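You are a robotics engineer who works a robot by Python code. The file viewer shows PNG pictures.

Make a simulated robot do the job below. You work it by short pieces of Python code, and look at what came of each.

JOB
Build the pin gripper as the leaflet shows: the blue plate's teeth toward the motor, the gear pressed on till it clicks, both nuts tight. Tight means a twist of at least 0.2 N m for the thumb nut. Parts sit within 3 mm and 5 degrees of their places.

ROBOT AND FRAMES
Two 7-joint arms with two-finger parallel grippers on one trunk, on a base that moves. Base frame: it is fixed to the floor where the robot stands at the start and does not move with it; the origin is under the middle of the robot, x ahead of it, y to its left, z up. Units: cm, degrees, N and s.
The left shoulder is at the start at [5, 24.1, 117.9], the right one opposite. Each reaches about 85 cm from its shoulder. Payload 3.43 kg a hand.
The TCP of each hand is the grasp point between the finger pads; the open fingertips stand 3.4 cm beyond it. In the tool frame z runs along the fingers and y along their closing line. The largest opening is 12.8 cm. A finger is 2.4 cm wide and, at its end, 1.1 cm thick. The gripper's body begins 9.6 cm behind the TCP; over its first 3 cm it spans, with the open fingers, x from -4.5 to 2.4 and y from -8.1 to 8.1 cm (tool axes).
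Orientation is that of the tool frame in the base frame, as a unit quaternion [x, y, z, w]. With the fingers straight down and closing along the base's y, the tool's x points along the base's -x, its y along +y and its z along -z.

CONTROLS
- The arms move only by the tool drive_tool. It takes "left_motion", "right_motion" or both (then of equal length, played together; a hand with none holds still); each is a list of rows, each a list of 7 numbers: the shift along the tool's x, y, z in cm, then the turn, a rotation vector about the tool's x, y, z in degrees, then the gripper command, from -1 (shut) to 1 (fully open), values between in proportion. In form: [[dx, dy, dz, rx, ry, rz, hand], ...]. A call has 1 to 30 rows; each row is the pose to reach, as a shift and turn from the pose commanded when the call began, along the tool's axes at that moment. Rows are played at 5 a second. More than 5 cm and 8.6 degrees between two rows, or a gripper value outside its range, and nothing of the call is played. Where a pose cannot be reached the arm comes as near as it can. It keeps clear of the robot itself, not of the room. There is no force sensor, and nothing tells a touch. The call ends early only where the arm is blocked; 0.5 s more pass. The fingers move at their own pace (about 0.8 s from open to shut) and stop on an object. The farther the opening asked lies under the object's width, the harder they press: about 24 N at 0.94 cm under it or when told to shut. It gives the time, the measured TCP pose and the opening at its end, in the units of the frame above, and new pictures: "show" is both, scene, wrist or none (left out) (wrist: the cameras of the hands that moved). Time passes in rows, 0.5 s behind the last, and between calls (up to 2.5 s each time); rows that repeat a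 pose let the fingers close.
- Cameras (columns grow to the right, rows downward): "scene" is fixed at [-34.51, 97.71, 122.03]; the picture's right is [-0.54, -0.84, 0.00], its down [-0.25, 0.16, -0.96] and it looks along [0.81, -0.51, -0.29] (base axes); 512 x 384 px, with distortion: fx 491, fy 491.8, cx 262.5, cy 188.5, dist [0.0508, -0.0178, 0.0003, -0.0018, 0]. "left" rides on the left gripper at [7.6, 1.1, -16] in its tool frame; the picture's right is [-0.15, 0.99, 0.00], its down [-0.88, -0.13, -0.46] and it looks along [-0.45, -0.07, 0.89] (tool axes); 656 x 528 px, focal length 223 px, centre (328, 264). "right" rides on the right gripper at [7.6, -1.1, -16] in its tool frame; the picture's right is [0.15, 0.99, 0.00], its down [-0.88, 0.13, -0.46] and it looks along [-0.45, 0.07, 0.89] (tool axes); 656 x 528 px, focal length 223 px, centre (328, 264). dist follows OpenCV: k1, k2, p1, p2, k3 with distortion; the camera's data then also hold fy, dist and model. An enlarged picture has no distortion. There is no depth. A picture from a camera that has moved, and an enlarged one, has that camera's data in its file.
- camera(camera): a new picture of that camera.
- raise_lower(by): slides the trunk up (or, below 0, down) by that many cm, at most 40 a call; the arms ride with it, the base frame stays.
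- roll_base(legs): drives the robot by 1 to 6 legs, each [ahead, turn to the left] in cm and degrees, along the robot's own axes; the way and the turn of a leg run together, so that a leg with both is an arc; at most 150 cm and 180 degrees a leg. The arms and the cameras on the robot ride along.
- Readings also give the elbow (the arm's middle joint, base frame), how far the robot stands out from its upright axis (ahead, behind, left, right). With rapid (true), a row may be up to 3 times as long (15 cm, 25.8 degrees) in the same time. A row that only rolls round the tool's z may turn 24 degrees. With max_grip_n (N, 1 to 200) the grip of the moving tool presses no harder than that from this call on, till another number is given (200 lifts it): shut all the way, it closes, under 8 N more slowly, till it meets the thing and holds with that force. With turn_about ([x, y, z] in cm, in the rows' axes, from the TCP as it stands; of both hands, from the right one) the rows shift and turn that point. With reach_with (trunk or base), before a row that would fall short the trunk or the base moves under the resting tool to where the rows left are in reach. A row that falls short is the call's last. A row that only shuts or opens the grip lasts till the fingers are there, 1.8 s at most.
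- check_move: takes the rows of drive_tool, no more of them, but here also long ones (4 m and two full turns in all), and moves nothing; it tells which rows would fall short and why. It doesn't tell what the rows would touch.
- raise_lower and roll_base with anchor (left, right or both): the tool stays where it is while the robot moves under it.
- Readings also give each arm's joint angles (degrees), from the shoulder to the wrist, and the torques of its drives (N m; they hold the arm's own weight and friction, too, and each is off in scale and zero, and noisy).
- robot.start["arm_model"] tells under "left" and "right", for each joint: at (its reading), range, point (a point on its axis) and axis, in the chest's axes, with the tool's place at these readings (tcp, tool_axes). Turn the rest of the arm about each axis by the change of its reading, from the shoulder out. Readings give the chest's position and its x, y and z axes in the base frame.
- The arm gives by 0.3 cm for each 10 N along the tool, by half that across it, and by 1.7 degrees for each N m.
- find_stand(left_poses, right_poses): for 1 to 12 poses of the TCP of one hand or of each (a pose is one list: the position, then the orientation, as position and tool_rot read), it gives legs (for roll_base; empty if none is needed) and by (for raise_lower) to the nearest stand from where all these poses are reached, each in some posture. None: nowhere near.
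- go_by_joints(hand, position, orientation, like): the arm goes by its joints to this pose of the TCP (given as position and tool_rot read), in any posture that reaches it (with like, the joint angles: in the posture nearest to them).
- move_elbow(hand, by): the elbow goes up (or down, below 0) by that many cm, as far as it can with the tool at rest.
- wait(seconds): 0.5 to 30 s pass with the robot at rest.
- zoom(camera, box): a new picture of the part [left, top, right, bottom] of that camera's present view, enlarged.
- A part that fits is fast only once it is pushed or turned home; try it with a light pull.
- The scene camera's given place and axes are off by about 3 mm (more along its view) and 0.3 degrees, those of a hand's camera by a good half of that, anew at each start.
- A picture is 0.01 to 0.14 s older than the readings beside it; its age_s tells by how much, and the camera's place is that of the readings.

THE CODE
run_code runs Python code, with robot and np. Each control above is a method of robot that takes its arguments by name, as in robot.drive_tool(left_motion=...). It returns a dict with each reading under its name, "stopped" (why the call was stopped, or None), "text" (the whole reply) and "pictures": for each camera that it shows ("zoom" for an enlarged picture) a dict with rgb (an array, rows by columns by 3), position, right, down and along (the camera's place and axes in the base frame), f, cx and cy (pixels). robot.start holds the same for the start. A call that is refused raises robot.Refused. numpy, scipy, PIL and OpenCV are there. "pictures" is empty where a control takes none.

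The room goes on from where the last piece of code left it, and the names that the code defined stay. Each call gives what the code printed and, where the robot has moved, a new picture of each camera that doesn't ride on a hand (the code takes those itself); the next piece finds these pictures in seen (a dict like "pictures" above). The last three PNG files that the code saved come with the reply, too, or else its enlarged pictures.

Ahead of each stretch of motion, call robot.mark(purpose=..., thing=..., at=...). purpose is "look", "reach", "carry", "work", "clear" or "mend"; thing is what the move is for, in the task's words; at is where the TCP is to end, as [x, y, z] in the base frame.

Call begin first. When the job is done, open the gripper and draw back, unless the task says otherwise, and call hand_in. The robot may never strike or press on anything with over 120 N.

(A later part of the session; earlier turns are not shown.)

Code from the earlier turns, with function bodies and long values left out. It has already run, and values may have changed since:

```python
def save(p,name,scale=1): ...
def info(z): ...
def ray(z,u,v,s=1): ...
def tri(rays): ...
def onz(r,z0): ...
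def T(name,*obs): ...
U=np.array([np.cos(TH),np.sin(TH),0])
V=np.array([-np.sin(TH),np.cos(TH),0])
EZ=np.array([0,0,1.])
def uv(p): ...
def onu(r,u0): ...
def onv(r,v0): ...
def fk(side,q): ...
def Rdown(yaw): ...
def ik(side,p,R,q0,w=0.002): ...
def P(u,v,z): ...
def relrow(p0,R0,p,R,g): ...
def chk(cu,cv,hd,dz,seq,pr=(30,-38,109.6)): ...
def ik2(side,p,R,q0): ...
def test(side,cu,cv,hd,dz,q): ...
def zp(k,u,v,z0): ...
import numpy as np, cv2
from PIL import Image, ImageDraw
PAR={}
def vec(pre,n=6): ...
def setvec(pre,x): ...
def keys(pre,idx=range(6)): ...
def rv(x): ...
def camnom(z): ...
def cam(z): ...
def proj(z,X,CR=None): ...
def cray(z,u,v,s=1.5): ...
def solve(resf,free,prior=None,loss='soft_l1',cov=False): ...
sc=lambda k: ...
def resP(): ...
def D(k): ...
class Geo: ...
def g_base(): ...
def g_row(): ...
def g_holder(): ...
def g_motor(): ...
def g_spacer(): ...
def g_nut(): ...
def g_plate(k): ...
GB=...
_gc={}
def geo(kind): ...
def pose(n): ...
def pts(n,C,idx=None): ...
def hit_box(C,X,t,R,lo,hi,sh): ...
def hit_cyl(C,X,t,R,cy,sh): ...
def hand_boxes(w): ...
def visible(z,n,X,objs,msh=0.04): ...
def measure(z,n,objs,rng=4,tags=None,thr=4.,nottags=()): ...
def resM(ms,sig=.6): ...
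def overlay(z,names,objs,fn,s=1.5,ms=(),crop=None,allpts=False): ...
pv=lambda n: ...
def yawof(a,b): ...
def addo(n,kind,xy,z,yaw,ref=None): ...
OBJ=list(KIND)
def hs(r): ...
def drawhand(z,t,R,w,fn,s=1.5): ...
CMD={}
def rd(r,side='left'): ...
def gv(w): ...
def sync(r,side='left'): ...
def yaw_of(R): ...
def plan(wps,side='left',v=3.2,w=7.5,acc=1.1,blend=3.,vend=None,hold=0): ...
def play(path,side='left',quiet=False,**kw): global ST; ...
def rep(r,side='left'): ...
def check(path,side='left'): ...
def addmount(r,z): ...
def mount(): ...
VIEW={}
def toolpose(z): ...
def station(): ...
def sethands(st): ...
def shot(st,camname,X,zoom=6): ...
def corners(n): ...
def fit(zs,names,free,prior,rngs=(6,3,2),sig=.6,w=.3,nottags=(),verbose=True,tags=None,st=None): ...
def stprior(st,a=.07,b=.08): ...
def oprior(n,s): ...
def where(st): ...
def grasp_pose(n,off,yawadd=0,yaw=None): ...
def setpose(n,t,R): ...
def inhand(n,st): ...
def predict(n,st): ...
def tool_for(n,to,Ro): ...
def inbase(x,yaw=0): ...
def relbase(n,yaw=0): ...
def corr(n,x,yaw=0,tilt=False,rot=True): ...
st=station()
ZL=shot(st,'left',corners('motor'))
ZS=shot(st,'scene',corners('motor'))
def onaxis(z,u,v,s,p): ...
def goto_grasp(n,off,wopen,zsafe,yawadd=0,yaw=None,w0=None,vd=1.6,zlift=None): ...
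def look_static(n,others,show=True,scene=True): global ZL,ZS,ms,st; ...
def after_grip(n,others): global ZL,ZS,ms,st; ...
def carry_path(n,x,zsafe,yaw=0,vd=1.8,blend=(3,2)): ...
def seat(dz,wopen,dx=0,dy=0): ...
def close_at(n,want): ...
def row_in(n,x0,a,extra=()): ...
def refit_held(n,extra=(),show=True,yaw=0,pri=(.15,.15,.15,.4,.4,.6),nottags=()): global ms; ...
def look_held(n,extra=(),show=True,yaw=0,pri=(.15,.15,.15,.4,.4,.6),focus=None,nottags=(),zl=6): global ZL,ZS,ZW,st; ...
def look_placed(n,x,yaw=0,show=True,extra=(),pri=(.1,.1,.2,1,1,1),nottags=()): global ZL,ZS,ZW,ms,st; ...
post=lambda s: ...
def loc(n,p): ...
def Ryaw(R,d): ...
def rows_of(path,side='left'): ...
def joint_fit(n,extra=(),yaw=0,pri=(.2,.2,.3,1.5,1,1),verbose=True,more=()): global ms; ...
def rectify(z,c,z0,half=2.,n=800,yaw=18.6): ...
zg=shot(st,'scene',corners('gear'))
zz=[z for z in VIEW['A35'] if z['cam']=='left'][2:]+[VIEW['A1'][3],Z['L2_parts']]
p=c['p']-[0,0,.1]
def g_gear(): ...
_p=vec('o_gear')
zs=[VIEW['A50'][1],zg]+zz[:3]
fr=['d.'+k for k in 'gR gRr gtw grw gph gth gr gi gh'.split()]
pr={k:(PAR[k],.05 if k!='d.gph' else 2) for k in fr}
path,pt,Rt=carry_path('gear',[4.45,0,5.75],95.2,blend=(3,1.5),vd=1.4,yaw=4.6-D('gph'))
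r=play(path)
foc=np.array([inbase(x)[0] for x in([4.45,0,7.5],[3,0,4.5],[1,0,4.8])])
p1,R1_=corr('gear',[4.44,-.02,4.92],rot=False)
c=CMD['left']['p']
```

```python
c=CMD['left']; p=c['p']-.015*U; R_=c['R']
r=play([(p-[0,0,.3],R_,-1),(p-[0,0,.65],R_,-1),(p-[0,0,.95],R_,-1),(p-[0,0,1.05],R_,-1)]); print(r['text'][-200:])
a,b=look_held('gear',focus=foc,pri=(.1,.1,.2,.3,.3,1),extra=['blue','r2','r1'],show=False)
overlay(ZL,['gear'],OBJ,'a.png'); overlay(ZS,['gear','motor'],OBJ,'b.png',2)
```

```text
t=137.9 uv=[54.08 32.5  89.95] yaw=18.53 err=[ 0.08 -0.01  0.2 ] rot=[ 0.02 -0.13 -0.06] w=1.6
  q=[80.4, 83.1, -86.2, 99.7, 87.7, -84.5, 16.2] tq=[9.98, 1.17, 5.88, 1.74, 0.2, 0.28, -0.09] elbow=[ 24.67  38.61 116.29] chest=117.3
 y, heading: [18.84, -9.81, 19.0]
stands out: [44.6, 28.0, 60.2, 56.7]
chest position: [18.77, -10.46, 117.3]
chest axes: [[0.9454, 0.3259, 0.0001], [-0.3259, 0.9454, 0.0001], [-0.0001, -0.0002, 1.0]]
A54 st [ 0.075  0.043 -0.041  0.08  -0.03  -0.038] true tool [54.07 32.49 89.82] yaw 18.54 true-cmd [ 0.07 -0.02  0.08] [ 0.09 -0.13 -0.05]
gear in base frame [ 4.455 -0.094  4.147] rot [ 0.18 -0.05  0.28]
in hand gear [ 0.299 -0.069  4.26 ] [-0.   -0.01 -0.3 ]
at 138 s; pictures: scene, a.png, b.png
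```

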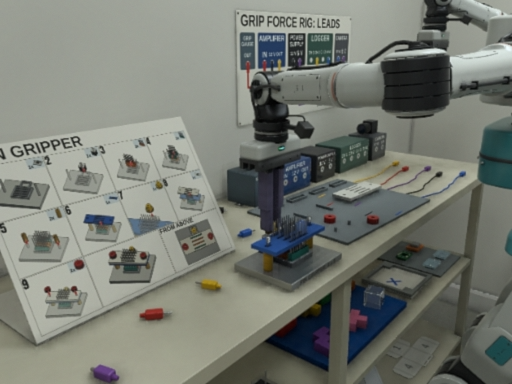

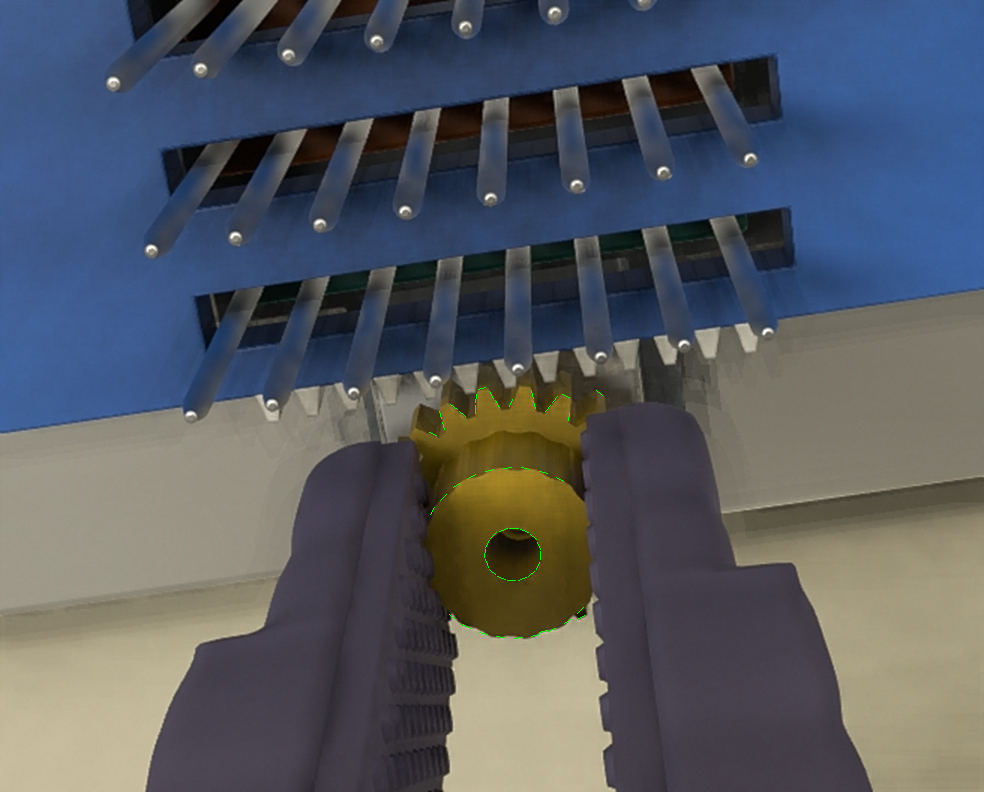

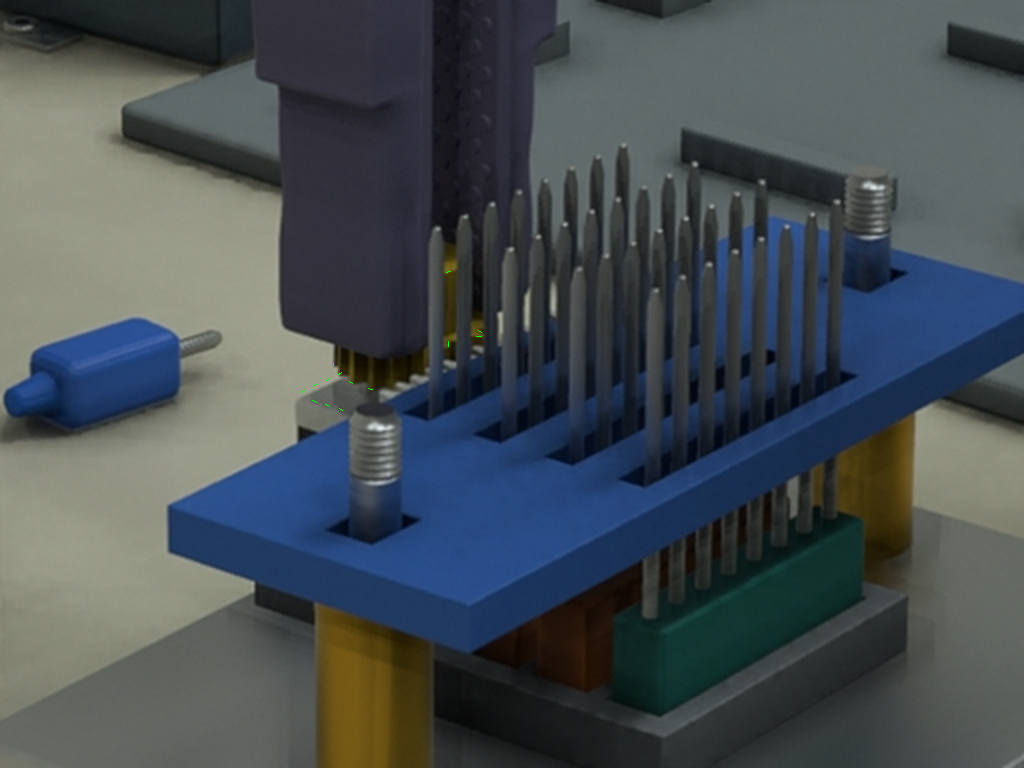

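```python
robot.mark(purpose='work',thing='gear, pressed onto the motor shaft',at=[float(a) for a in CMD['left']['p']-[0,0,.1]])
c=CMD['left']; PG0=c['p']+.07*V; R_=c['R']
r=play([(PG0-[0,0,.25],R_,-1),(PG0-[0,0,.5],R_,-1),(PG0-[0,0,.75],R_,-1),(PG0-[0,0,.75],R_,-1)]); print(r['text'])
a,b=look_held('gear',focus=foc,pri=(.1,.1,.3,.3,.3,1),extra=['blue','r2','r1'],show=False)
overlay(ZL,['gear'],OBJ,'a.png'); overlay(ZS,['gear','motor'],OBJ,'b.png',4,crop=[110,110,290,260])
```

```text
t=139.1 uv=[54.07 32.43 89.88] yaw=18.53 err=[ 0.06 -0.15  0.88] rot=[ 0.01 -0.02 -0.06] w=1.6
  q=[82.1, 82.7, -89.0, 99.0, 87.8, -83.5, 15.8] tq=[5.31, -0.62, 2.55, 1.65, 0.06, 1.34, 0.01] elbow=[ 24.92  38.65 116.74] chest=117.62
time: 139.1
left_position: [40.9, 47.98, 89.88]
left_tool_rot: [-0.161, 0.987, 0.001, -0.001]
left_gripper_width: 1.6
left_joint angles: [82.1, 82.7, -89.0, 99.0, 87.8, -83.5, 15.8]
left_joint torques: [5.31, -0.62, 2.55, 1.65, 0.06, 1.34, 0.01]
left_elbow: [11.29, 44.58, 116.74]
right_position: [66.0, -25.2, 109.49]
right_tool_rot: [-0.165, 0.986, 0.002, 0.0]
right_gripper_width: 12.79
right_joint angles: [106.2, 60.8, -80.5, 109.4, 106.1, -109.4, 52.1]
right_joint torques: [13.04, -1.0, 4.97, -1.19, 0.11, -0.19, -0.06]
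right_elbow: [54.76, -51.07, 122.82]
left joints allow a turn about the tool's z of: [180.0, -150.0]
trunk travel left (down, up): [-34.4, 5.7]
robot x, y, heading: [18.84, -9.82, 19.0]
stands out: [44.5, 28.0, 60.0, 56.9]
chest position: [18.64, -10.5, 117.62]
chest axes: [[0.9454, 0.326, 0.0015], [-0.326, 0.9454, 0.0013], [-0.001, -0.0018, 1.0]]
A55 st [ 0.008 -0.005 -0.103  0.05  -0.011 -0.002] true tool [54.09 32.53 89.73] yaw 18.49 true-cmd [ 0.09 -0.05  0.73] [ 0.05 -0.07 -0.1 ]
gear in base frame [ 4.476 -0.045  4.053] rot [0.13 0.07 0.61]
in hand gear [ 0.298 -0.064  4.255] [ 0.02  0.04 -0.69]
at 139 s; pictures: scene, a.png, b.png
```

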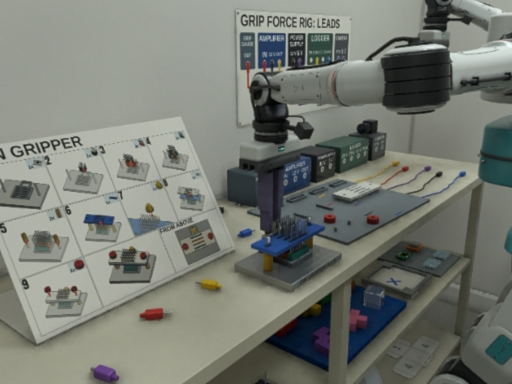

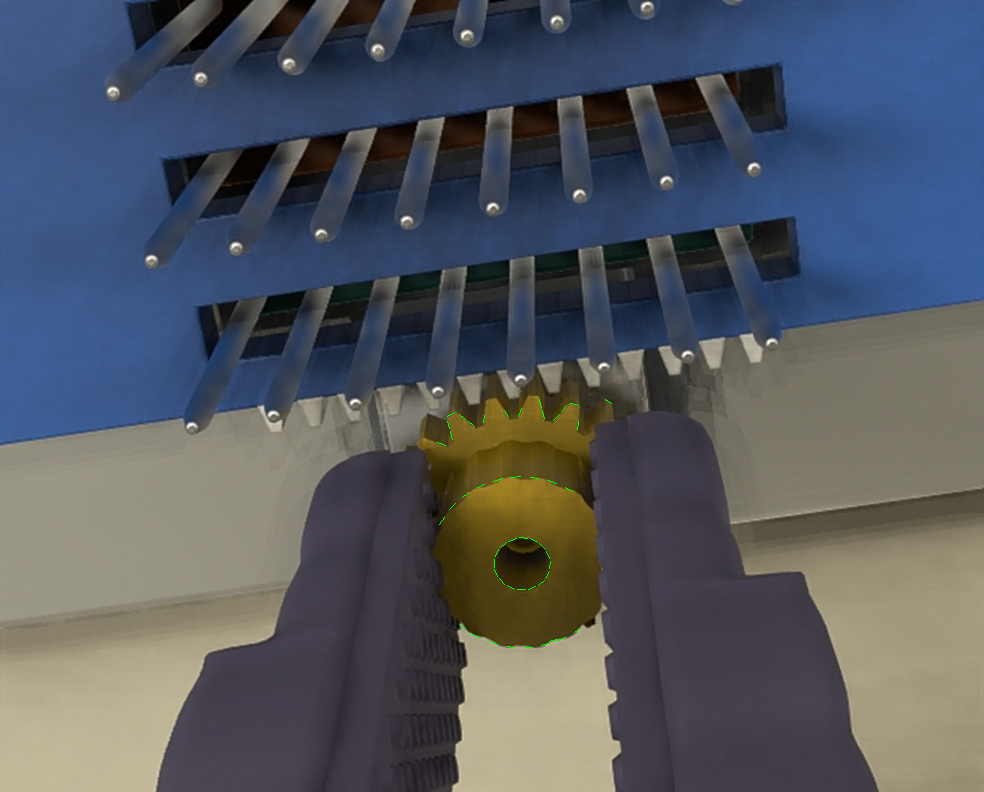

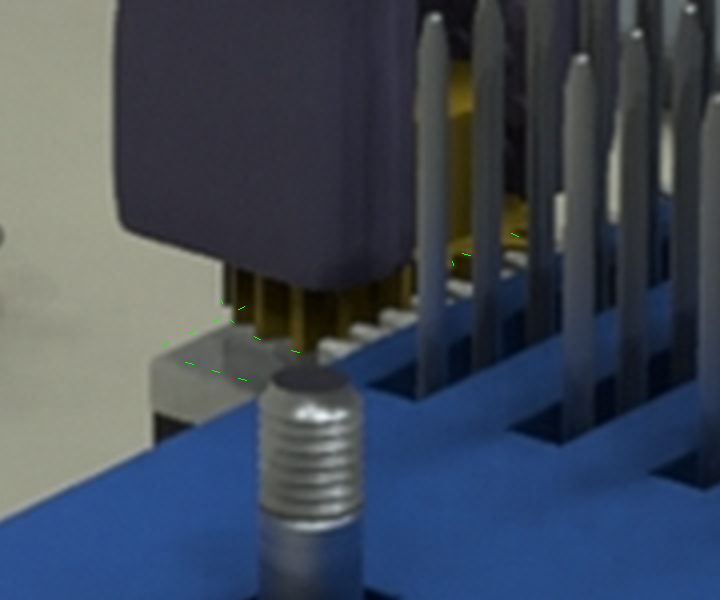

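```python
ZSp=ZS; ZLp=ZL
r=play([(PG0-[0,0,1.05],R_,-1),(PG0-[0,0,1.35],R_,-1),(PG0-[0,0,1.35],R_,-1)]); print(r['stopped'])
a,b=look_held('gear',focus=foc,pri=(.1,.1,.3,.3,.3,1),extra=['blue','r2','r1'],show=False)
overlay(ZL,['gear'],OBJ,'a.png'); overlay(ZS,['gear','motor'],OBJ,'b.png',4,crop=[110,110,290,260])
```

```text
t=139.7 uv=[54.06 32.42 89.87] yaw=18.53 err=[ 0.06 -0.16  1.47] rot=[ 0.38 -0.19 -0.06] w=1.6
  q=[81.8, 82.8, -88.9, 99.0, 87.6, -83.2, 15.9] tq=[-0.85, -1.89, -0.59, 1.64, 0.31, 1.8, 0.03] elbow=[ 24.92  38.65 116.74] chest=117.61
None
A56 st [ 0.015  0.085  0.056  0.074 -0.001 -0.045] true tool [54.09 32.52 89.71] yaw 18.55 true-cmd [ 0.09 -0.06  1.31] [ 0.33 -0.34 -0.03]
gear in base frame [ 4.487 -0.042  4.056] rot [ 0.29 -0.22  0.89]
in hand gear [ 0.306 -0.061  4.235] [ 0.04  0.1  -0.9 ]
at 140 s; pictures: scene, a.png, b.png
```

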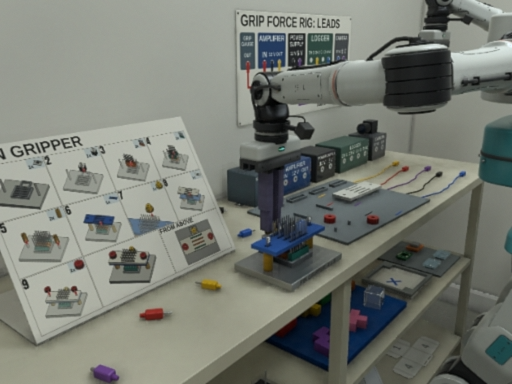

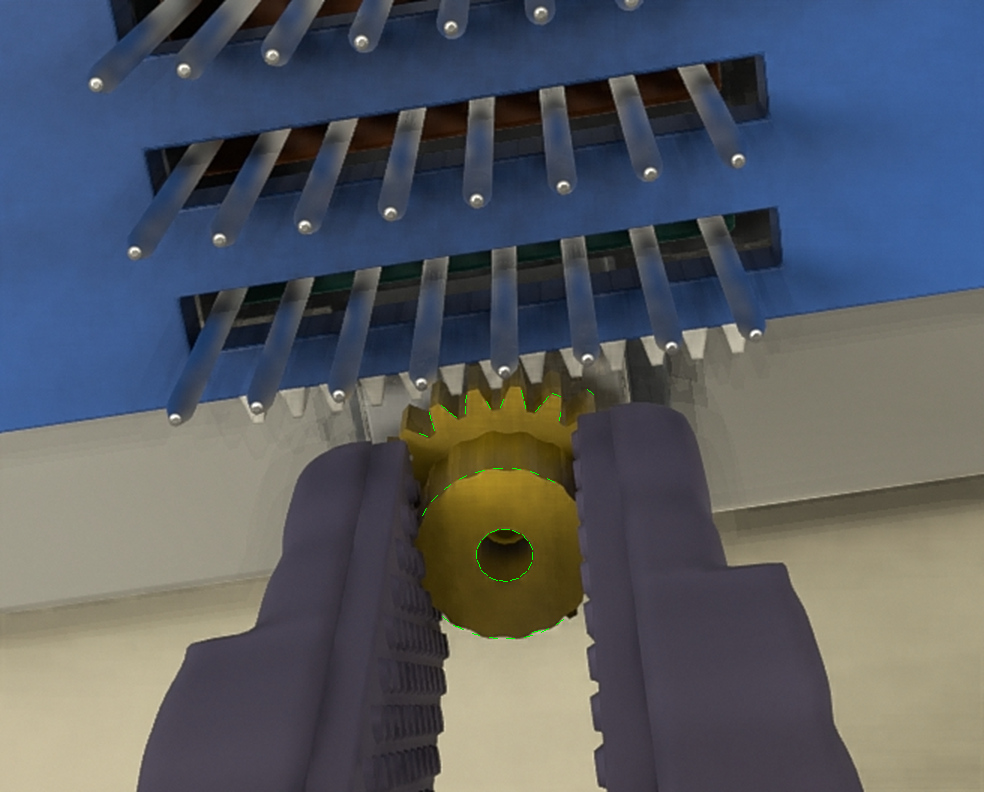

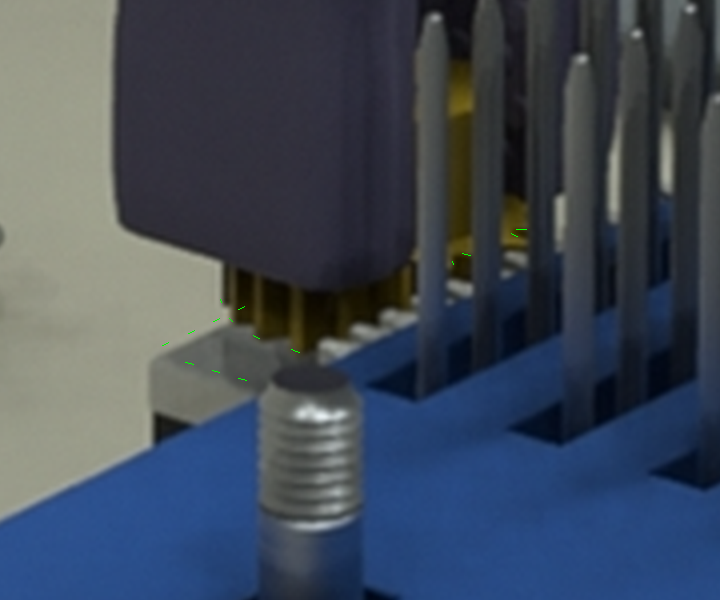

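```python
ZSp=ZS; ZLp=ZL
r=play([(PG0-[0,0,.7],R_,-1),(PG0-[0,0,.1],R_,-1),(PG0+[0,0,.25],R_,-1),(PG0+[0,0,.25],R_,-1)]); print(r['stopped'])
a,b=look_held('gear',focus=foc,pri=(.1,.1,.3,.3,.3,1),extra=['blue','r2','r1'],show=False)
def side(zs,crop,s,fn):
    ims=[np.array(Image.fromarray(z['rgb']).crop(crop).resize(((crop[2]-crop[0])*s,(crop[3]-crop[1])*s),Image.LANCZOS)) for z in zs]
    Image.fromarray(np.hstack(ims)).save(fn)
side([ZSp,ZS],[120,130,240,240],5,'b.png'); side([ZLp,ZL],[230,220,450,440],3,'a.png')
```

```text
t=140.8 uv=[53.99 32.57 89.91] yaw=18.53 err=[-0.01 -0.01 -0.09] rot=[ 0.04 -0.24 -0.06] w=1.6
  q=[81.9, 83.2, -88.4, 99.5, 87.9, -83.7, 15.8] tq=[12.92, 1.38, 6.96, 1.62, 0.0, -0.24, 0.05] elbow=[ 25.02  38.71 116.72] chest=117.53
None
A57 st [ 0.133  0.01  -0.151  0.026 -0.031 -0.086] true tool [54.04 32.63 89.82] yaw 18.51 true-cmd [ 0.04  0.05 -0.17] [ 0.12 -0.29 -0.07]
gear in base frame [4.44  0.055 4.138] rot [ 0.1  -0.06  0.94]
in hand gear [ 0.297 -0.062  4.264] [ 0.05  0.15 -0.99]
at 141 s; pictures: scene, b.png, a.png
```

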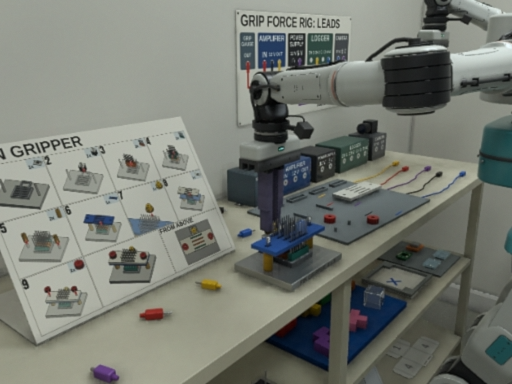

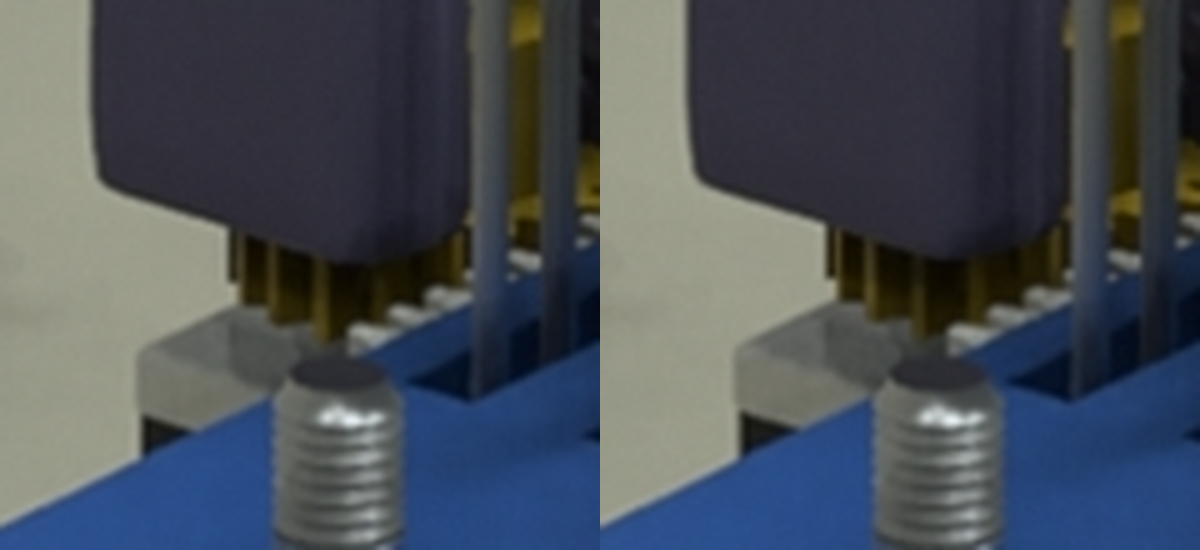

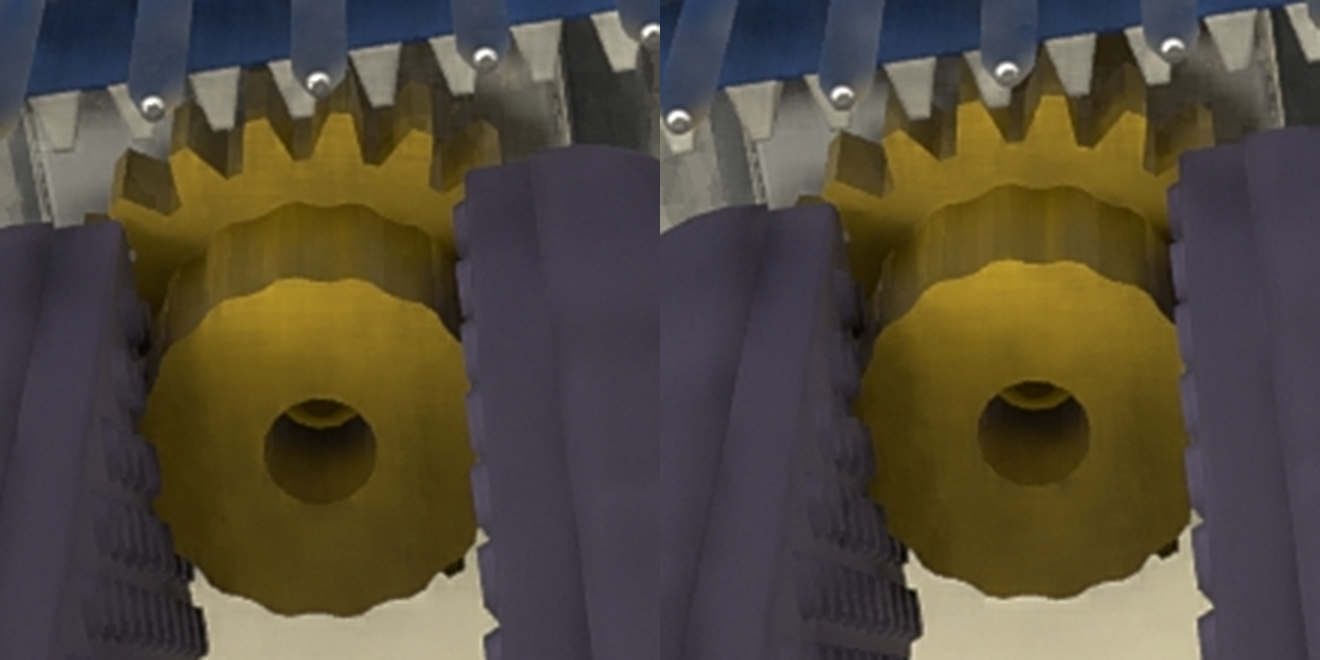

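```python
r=play([(PG0+[0,0,.48],R_,-1),(PG0+[0,0,.48],R_,-1)]); print(r['stopped'])
a,b=look_held('gear',focus=foc,pri=(.1,.1,.3,.3,.3,1),extra=['blue','r2','r1'],show=False)
side([ZSp,ZS],[120,130,240,240],5,'b.png'); side([ZLp,ZL],[230,220,450,440],3,'a.png')
```

```text
t=141.4 uv=[54.   32.65 90.12] yaw=18.53 err=[-0.01  0.07 -0.11] rot=[ 0.04 -0.24 -0.06] w=1.6
  q=[82.1, 83.2, -88.1, 99.5, 88.0, -84.2, 15.9] tq=[12.9, 1.41, 6.94, 1.56, -0.01, -0.13, 0.01] elbow=[ 24.64  38.91 116.58] chest=117.54
None
A58 st [ 0.047  0.003 -0.152  0.041  0.014 -0.054] true tool [54.04 32.63 90.09] yaw 18.50 true-cmd [ 0.04  0.05 -0.14] [ 0.08 -0.29 -0.09]
gear in base frame [4.445 0.05  4.393] rot [0.06 0.   0.93]
in hand gear [ 0.294 -0.063  4.275] [ 0.05  0.19 -1.  ]
at 141 s; pictures: scene, b.png, a.png
```

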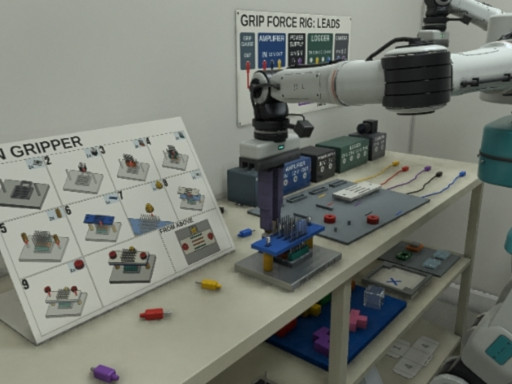

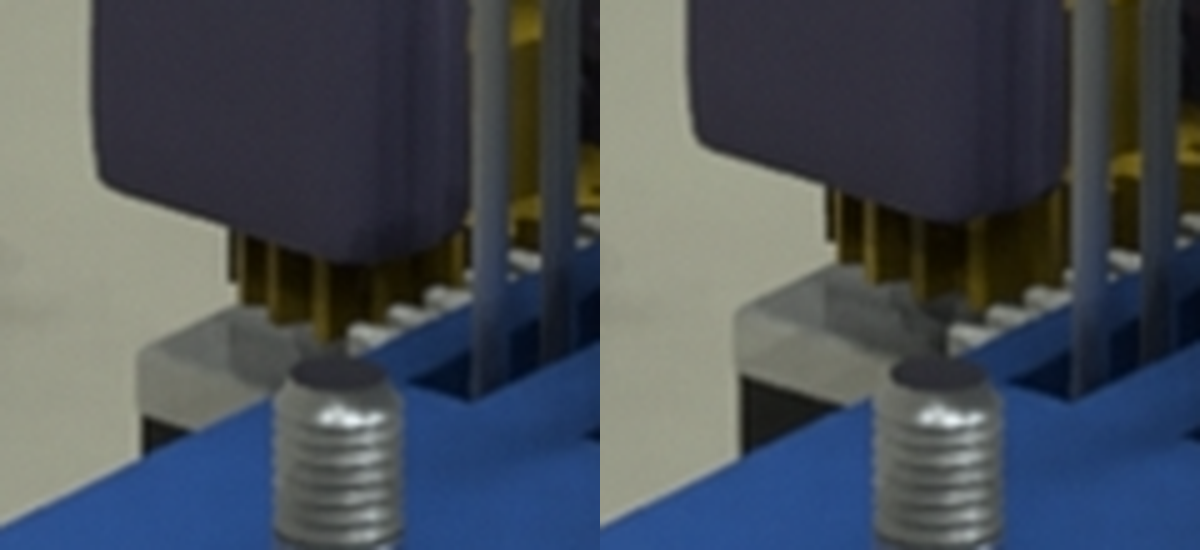

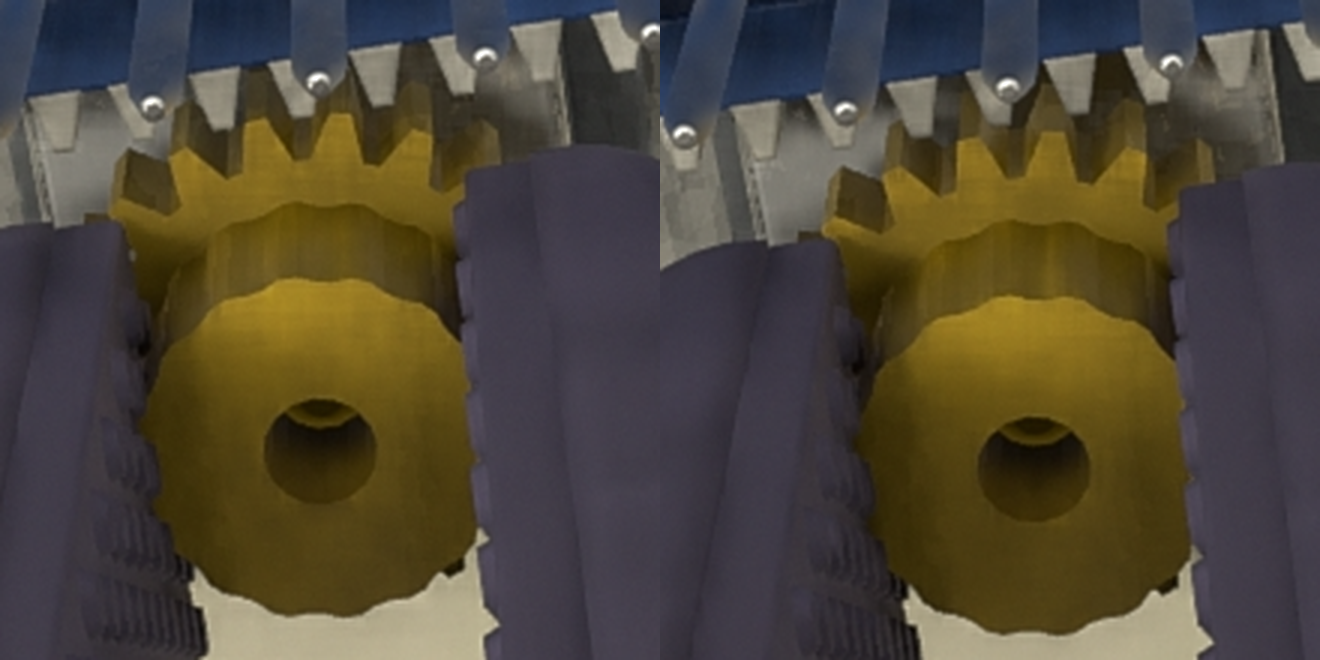

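```python
p=PG0-.04*V
r=play([(p+[0,0,.1],R_,-1),(p-[0,0,.2],R_,-1),(p-[0,0,.2],R_,-1),(p-[0,0,.2],R_,gv(3.2))])
a,b=look_held('gear',focus=foc,pri=(.1,.1,.3,.3,.3,1),extra=['blue','r2','r1'],show=False)
side([ZSp,ZS],[120,130,240,240],5,'b.png'); overlay(ZL,['gear','blue'],OBJ,'a.png')
z=[z for z in VIEW['A46'] if z['cam']=='scene'][0]; t,R,w=z['hands'][0]
drawhand(z,t,R,w,'c.png',3)
Image.open('c.png').crop([600,400,1200,800]).resize((1200,800),Image.LANCZOS).save('c.png')
```

```text
t=142.6 uv=[53.93 32.54 89.46] yaw=18.53 err=[-0.08 -0.   -0.09] rot=[ 0.04 -0.24 -0.06] w=3.19
  q=[81.3, 83.0, -88.5, 99.4, 87.6, -83.1, 15.9] tq=[10.99, 0.86, 6.32, 1.43, 0.06, 0.15, 0.0] elbow=[ 24.56  39.03 116.89] chest=117.53
A59 st [ 0.1    0.019 -0.03   0.034 -0.018 -0.022] true tool [54.07 32.62 89.43] yaw 18.51 true-cmd [ 0.07  0.08 -0.12] [ 0.13 -0.27 -0.08]
gear in base frame [4.493 0.026 3.934] rot [ 0.09 -0.04  0.88]
in hand gear [ 0.272 -0.082  4.075] [ 0.08  0.15 -0.93]
at 143 s; pictures: scene, b.png, a.png, c.png
```

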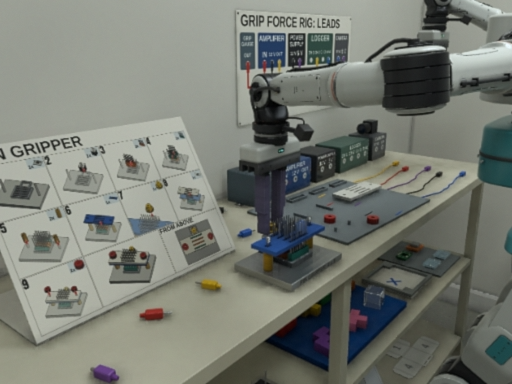

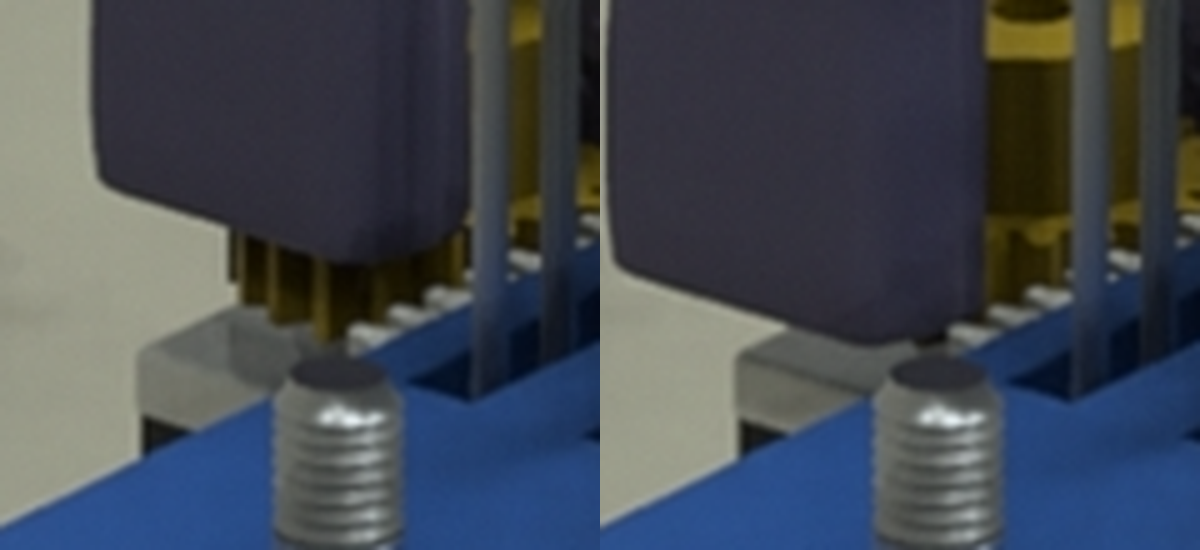

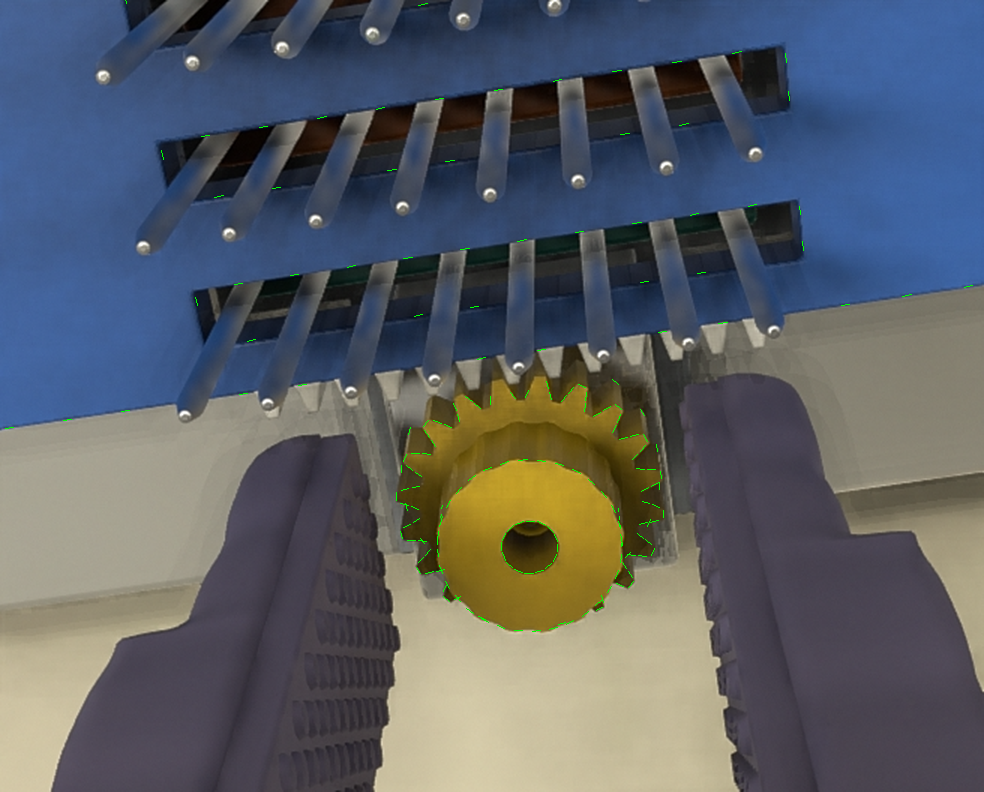

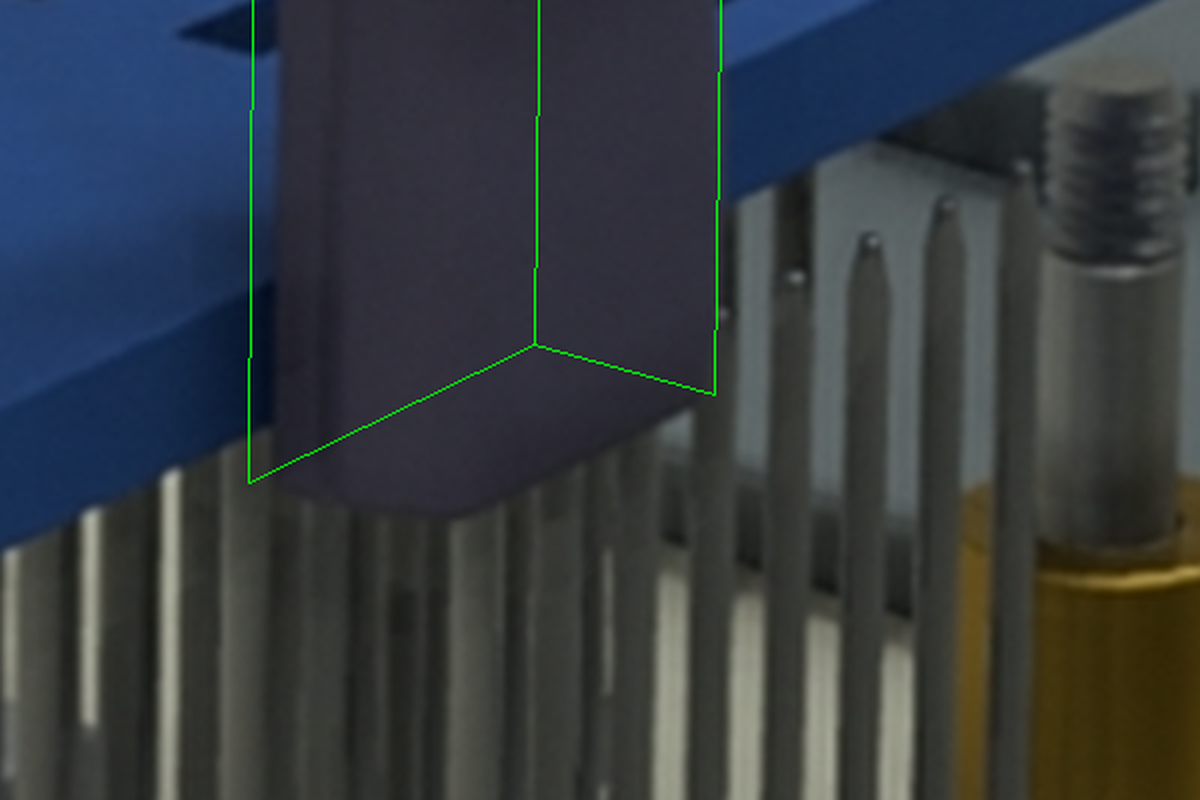

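```python
setpose('gear',*inbase([4.46,.026,4.05],.9))
BIAS=.0*U-.08*V-.1*EZ
pg,Rg=grasp_pose('white',[0,-3.2,3.4+.2],yawadd=-90); pg=pg-BIAS; c=CMD['left']
path=plan([([c['p'][0],c['p'][1],95.3],c['R'],c['g']),([pg[0],pg[1],91.],Rg,gv(7.2)),(pg,Rg,gv(7.2))],v=[2.8,4.2,1.3],w=8.2,acc=.8,blend=[2,2.5],hold=1)
check(path); print([ (uv(p).tolist(),round(yaw_of(R)),round((g+1)*6.4,1)) for p,R,g in path])
robot.mark(purpose='reach',thing='white plate',at=[float(a) for a in pg])
r=play(path)
look_static('white',['h3','h4'])
t,R,w=ZS['hands'][0]; drawhand(ZS,t,R,w,'c.png',2)
```

```text
24 rows; every row is in reach
[([54.0, 32.54, 89.91], 19, 3.2), ([54.0, 32.54, 91.01], 19, 3.2), ([54.0, 32.54, 92.85], 19, 3.2), ([54.09, 31.75, 94.96], 18, 3.2), ([54.42, 28.81, 94.98], 12, 3.5), ([54.85, 24.98, 94.64], 4, 3.8), ([55.3, 21.0, 94.3], -3, 4.1), ([55.75, 17.02, 93.95], -11, 4.5), ([56.2, 13.03, 93.6], -18, 4.8), ([56.65, 9.05, 93.26], -26, 5.1), ([57.1, 5.07, 92.91], -33, 5.4), ([57.54, 1.08, 92.56], -41, 5.7), ([57.99, -2.9, 92.22], -48, 6.1), ([58.44, -6.88, 91.87], -56, 6.4), ([58.85, -10.51, 91.56], -63, 6.7), ([59.17, -13.42, 91.3], -68, 6.9), ([59.41, -15.49, 90.97], -73, 7.1), ([59.52, -16.45, 90.24], -75, 7.2), ([59.56, -16.87, 89.08], -75, 7.2), ([59.57, -16.91, 87.84], -75, 7.2), ([59.57, -16.91, 86.59], -75, 7.2), ([59.57, -16.91, 85.52], -75, 7.2), ([59.57, -16.91, 85.16], -75, 7.2), ([59.57, -16.91, 85.16], -75, 7.2)]
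t=147.8 uv=[ 59.6  -16.99  85.21] yaw=-74.89 err=[ 0.04 -0.08  0.05] rot=[ 0.09 -0.07  0.1 ] w=7.17
  q=[81.3, 8.8, -94.8, 83.0, 82.2, -83.0, -18.9] tq=[22.12, -1.12, 6.42, 2.17, 0.09, 0.02, 0.0] elbow=[ 49.56  11.2  112.76] chest=117.53
   left  white  n=198 med=0.20 in=0.98
   left  h3     n= 14 med=0.14 in=1.00
   left  h4     n= 35 med=0.22 in=1.00
A60 st [ 0.12  -0.14  -0.107 -0.043 -0.037 -0.038] true tool [ 59.63 -17.03  85.03] yaw -74.84 true-cmd [ 0.06 -0.12 -0.13] [-0.04 -0.04  0.15]
part in finger frame [ 3.237 -0.059  3.568] yaw diff -89.85
at 148 s; pictures: scene, a.png, b.png, c.png
```

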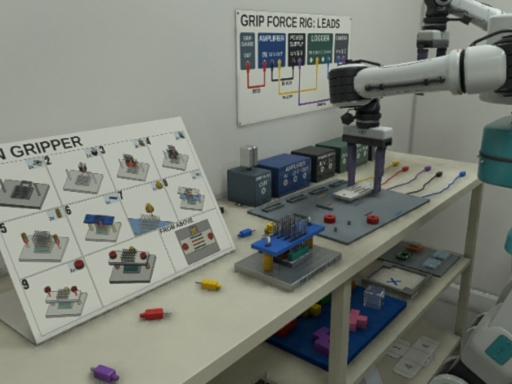

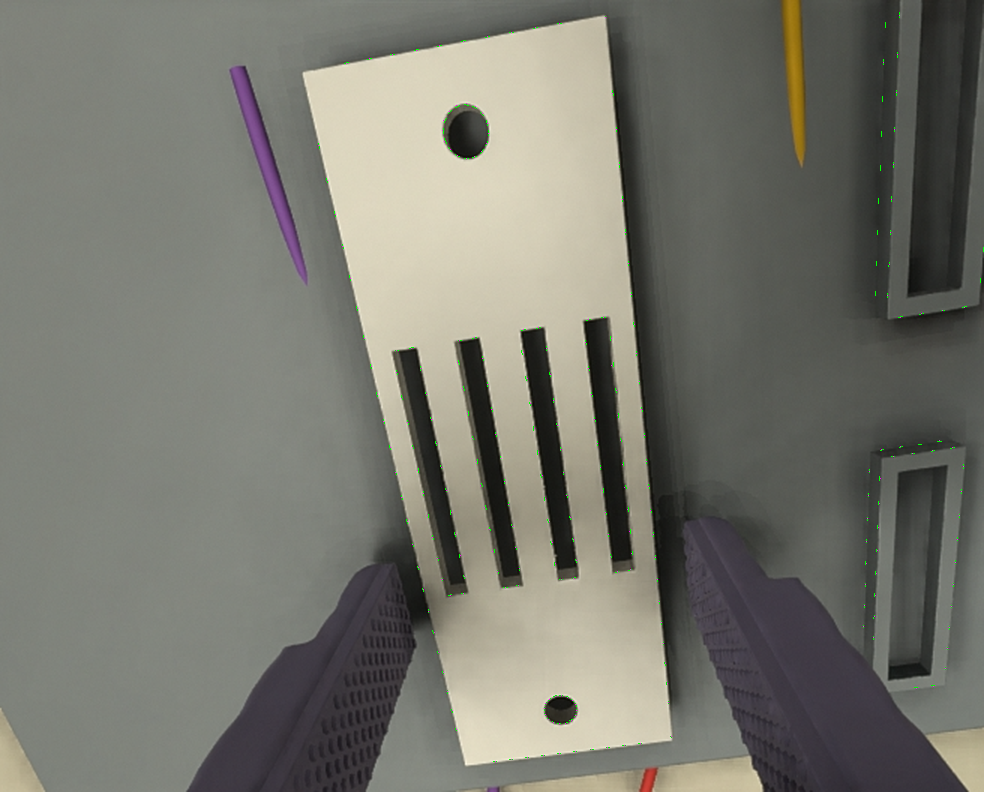

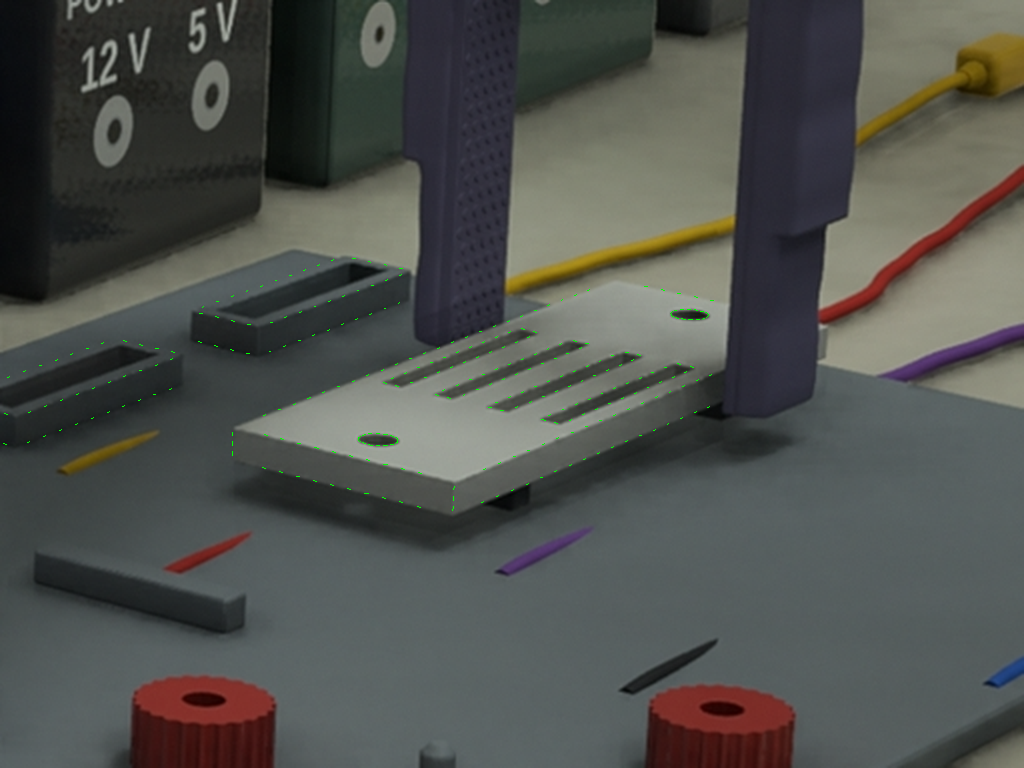

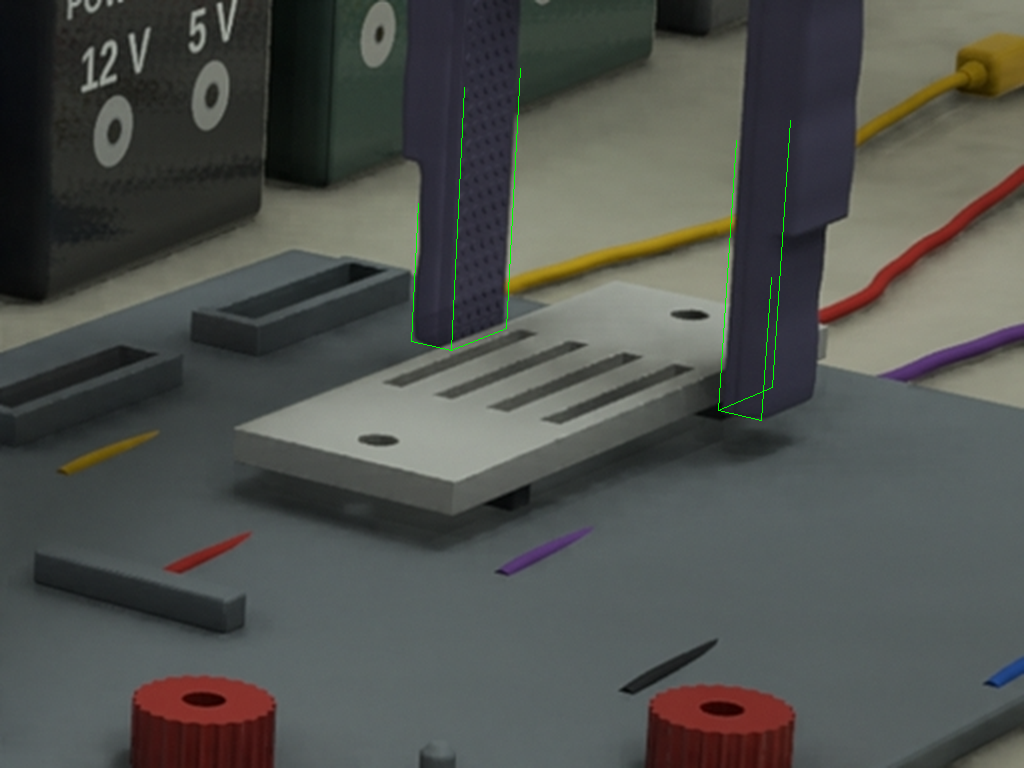

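```python
c=CMD['left']; r=play([(c['p'],c['R'],-1.)])
after_grip('white',['h3','h4'])
assert 5.4<r['left_gripper_width']<5.9
BIAS=.06*U-.08*V-.1*EZ
path,pt,Rt=carry_path('white',[0,0,8.9],95.6,blend=(3,1.2),vd=1.2); check(path)
print([ (uv(p).tolist()) for p,R,g in path])
```

```text
t=148.7 uv=[ 59.61 -16.99  85.22] yaw=-74.89 err=[ 0.05 -0.08  0.06] rot=[ 0.09 -0.07  0.1 ] w=5.74
  q=[81.3, 8.8, -94.7, 83.0, 82.2, -83.0, -18.9] tq=[21.36, -0.86, 6.51, 1.92, 0.07, 0.05, 0.02] elbow=[ 49.56  11.2  112.76] chest=117.53
A61 st [ 0.031 -0.035  0.028 -0.014 -0.019 -0.024] true tool [ 59.59 -16.91  85.17] yaw -74.84 true-cmd [0.02 0.   0.01] [-0.02 -0.04  0.15]
   left  white  n=182 med=0.46 in=0.91
   scene white  n=199 med=0.17 in=0.99
[ 59.71 -13.6   81.49] [60.927  6.156 81.488 -0.024  0.052 15.319]
in hand white [ 3.312 -0.081  3.681] [  0.06   0.07 -90.16]
23 rows; every row is in reach
[[59.57, -16.91, 85.54], [59.57, -16.91, 86.68], [59.57, -16.91, 88.59], [59.57, -16.91, 91.09], [59.54, -16.8, 93.62], [59.18, -15.16, 95.44], [58.48, -11.98, 95.6], [57.64, -8.21, 95.6], [56.79, -4.4, 95.6], [55.95, -0.59, 95.6], [55.1, 3.23, 95.6], [54.26, 7.04, 95.6], [53.41, 10.86, 95.6], [52.57, 14.67, 95.6], [51.72, 18.49, 95.6], [50.9, 22.18, 95.6], [50.23, 25.2, 95.6], [49.73, 27.48, 95.6], [49.39, 28.99, 95.42], [49.32, 29.3, 94.48], [49.32, 29.3, 94.1], [49.32, 29.3, 94.1], [49.32, 29.3, 94.1]]
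at 149 s; pictures: scene, 461_zoom.png, 462_zoom.png
```

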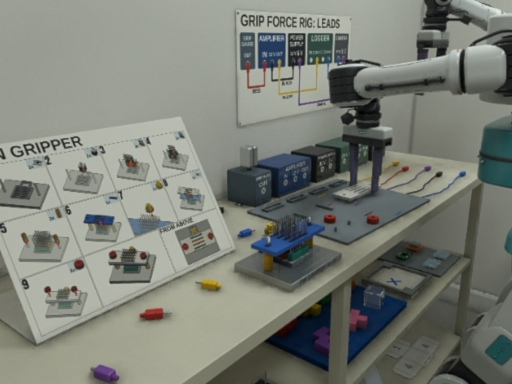

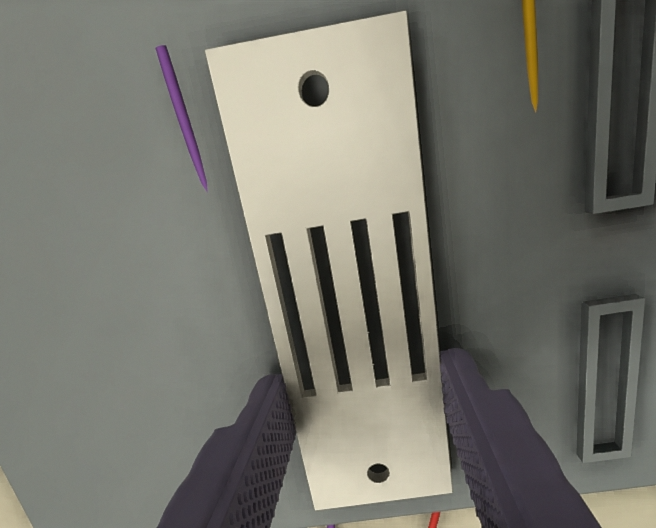

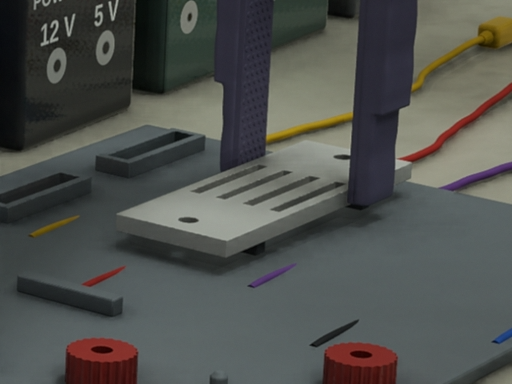

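```python
robot.mark(purpose='carry',thing='white plate',at=[float(a) for a in pt-[0,0,4.1]])
r=play(path)
a,b=look_held('white',pri=(.2,.2,.3,1.5,1,1),show=False)
a,b=joint_fit('white',extra=['gear','blue'])
overlay(ZL,['base','white','gear','blue'],OBJ,'a.png'); overlay(ZS,['base','white','blue'],OBJ,'b.png',2)
```

```text
t=153.4 uv=[49.29 29.17 93.95] yaw=-71.61 err=[-0.03 -0.13 -0.15] rot=[-0.16 -0.1  -0.01] w=5.74
  q=[83.1, 90.3, -83.3, 114.0, 89.9, -89.7, -67.0] tq=[9.55, 0.28, 6.51, 1.61, 0.06, 0.03, 0.03] elbow=[ 20.84  39.21 117.64] chest=117.6
A62 st [ 0.058  0.087 -0.033  0.055 -0.042  0.   ] true tool [49.37 29.44 93.93] yaw -71.58 true-cmd [ 0.05  0.14 -0.16] [ 0.18 -0.14  0.02]
white in base frame [-0.008  0.253  8.868] rot [ 0.01 -0.24  0.06]
in hand white [ 3.336 -0.085  3.656] [  0.12  -0.07 -90.2 ]
   left  white  n=187 med=0.37 in=0.96
   scene white  n=184 med=0.40 in=0.90
   left  base   n= 23 med=0.57 in=0.70
   left  gear   n= 78 med=0.89 in=0.54
   left  base   n= 21 med=0.53 in=0.71
   left  gear   n= 72 med=1.11 in=0.44
sd [0.017 0.016 0.011 0.102 0.188 0.118]
A62 st [ 0.052  0.008 -0.068  0.068 -0.067  0.05 ] true tool [49.35 29.37 93.9 ] yaw -71.52 true-cmd [ 0.03  0.07 -0.2 ] [ 0.2  -0.16  0.07]
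in hand white [ 3.331 -0.083  3.608] [ -0.04   0.06 -90.24]
white in base frame [-0.024  0.176  8.879] rot [ 0.19 -0.29  0.14]
at 153 s; pictures: scene, a.png, b.png
```

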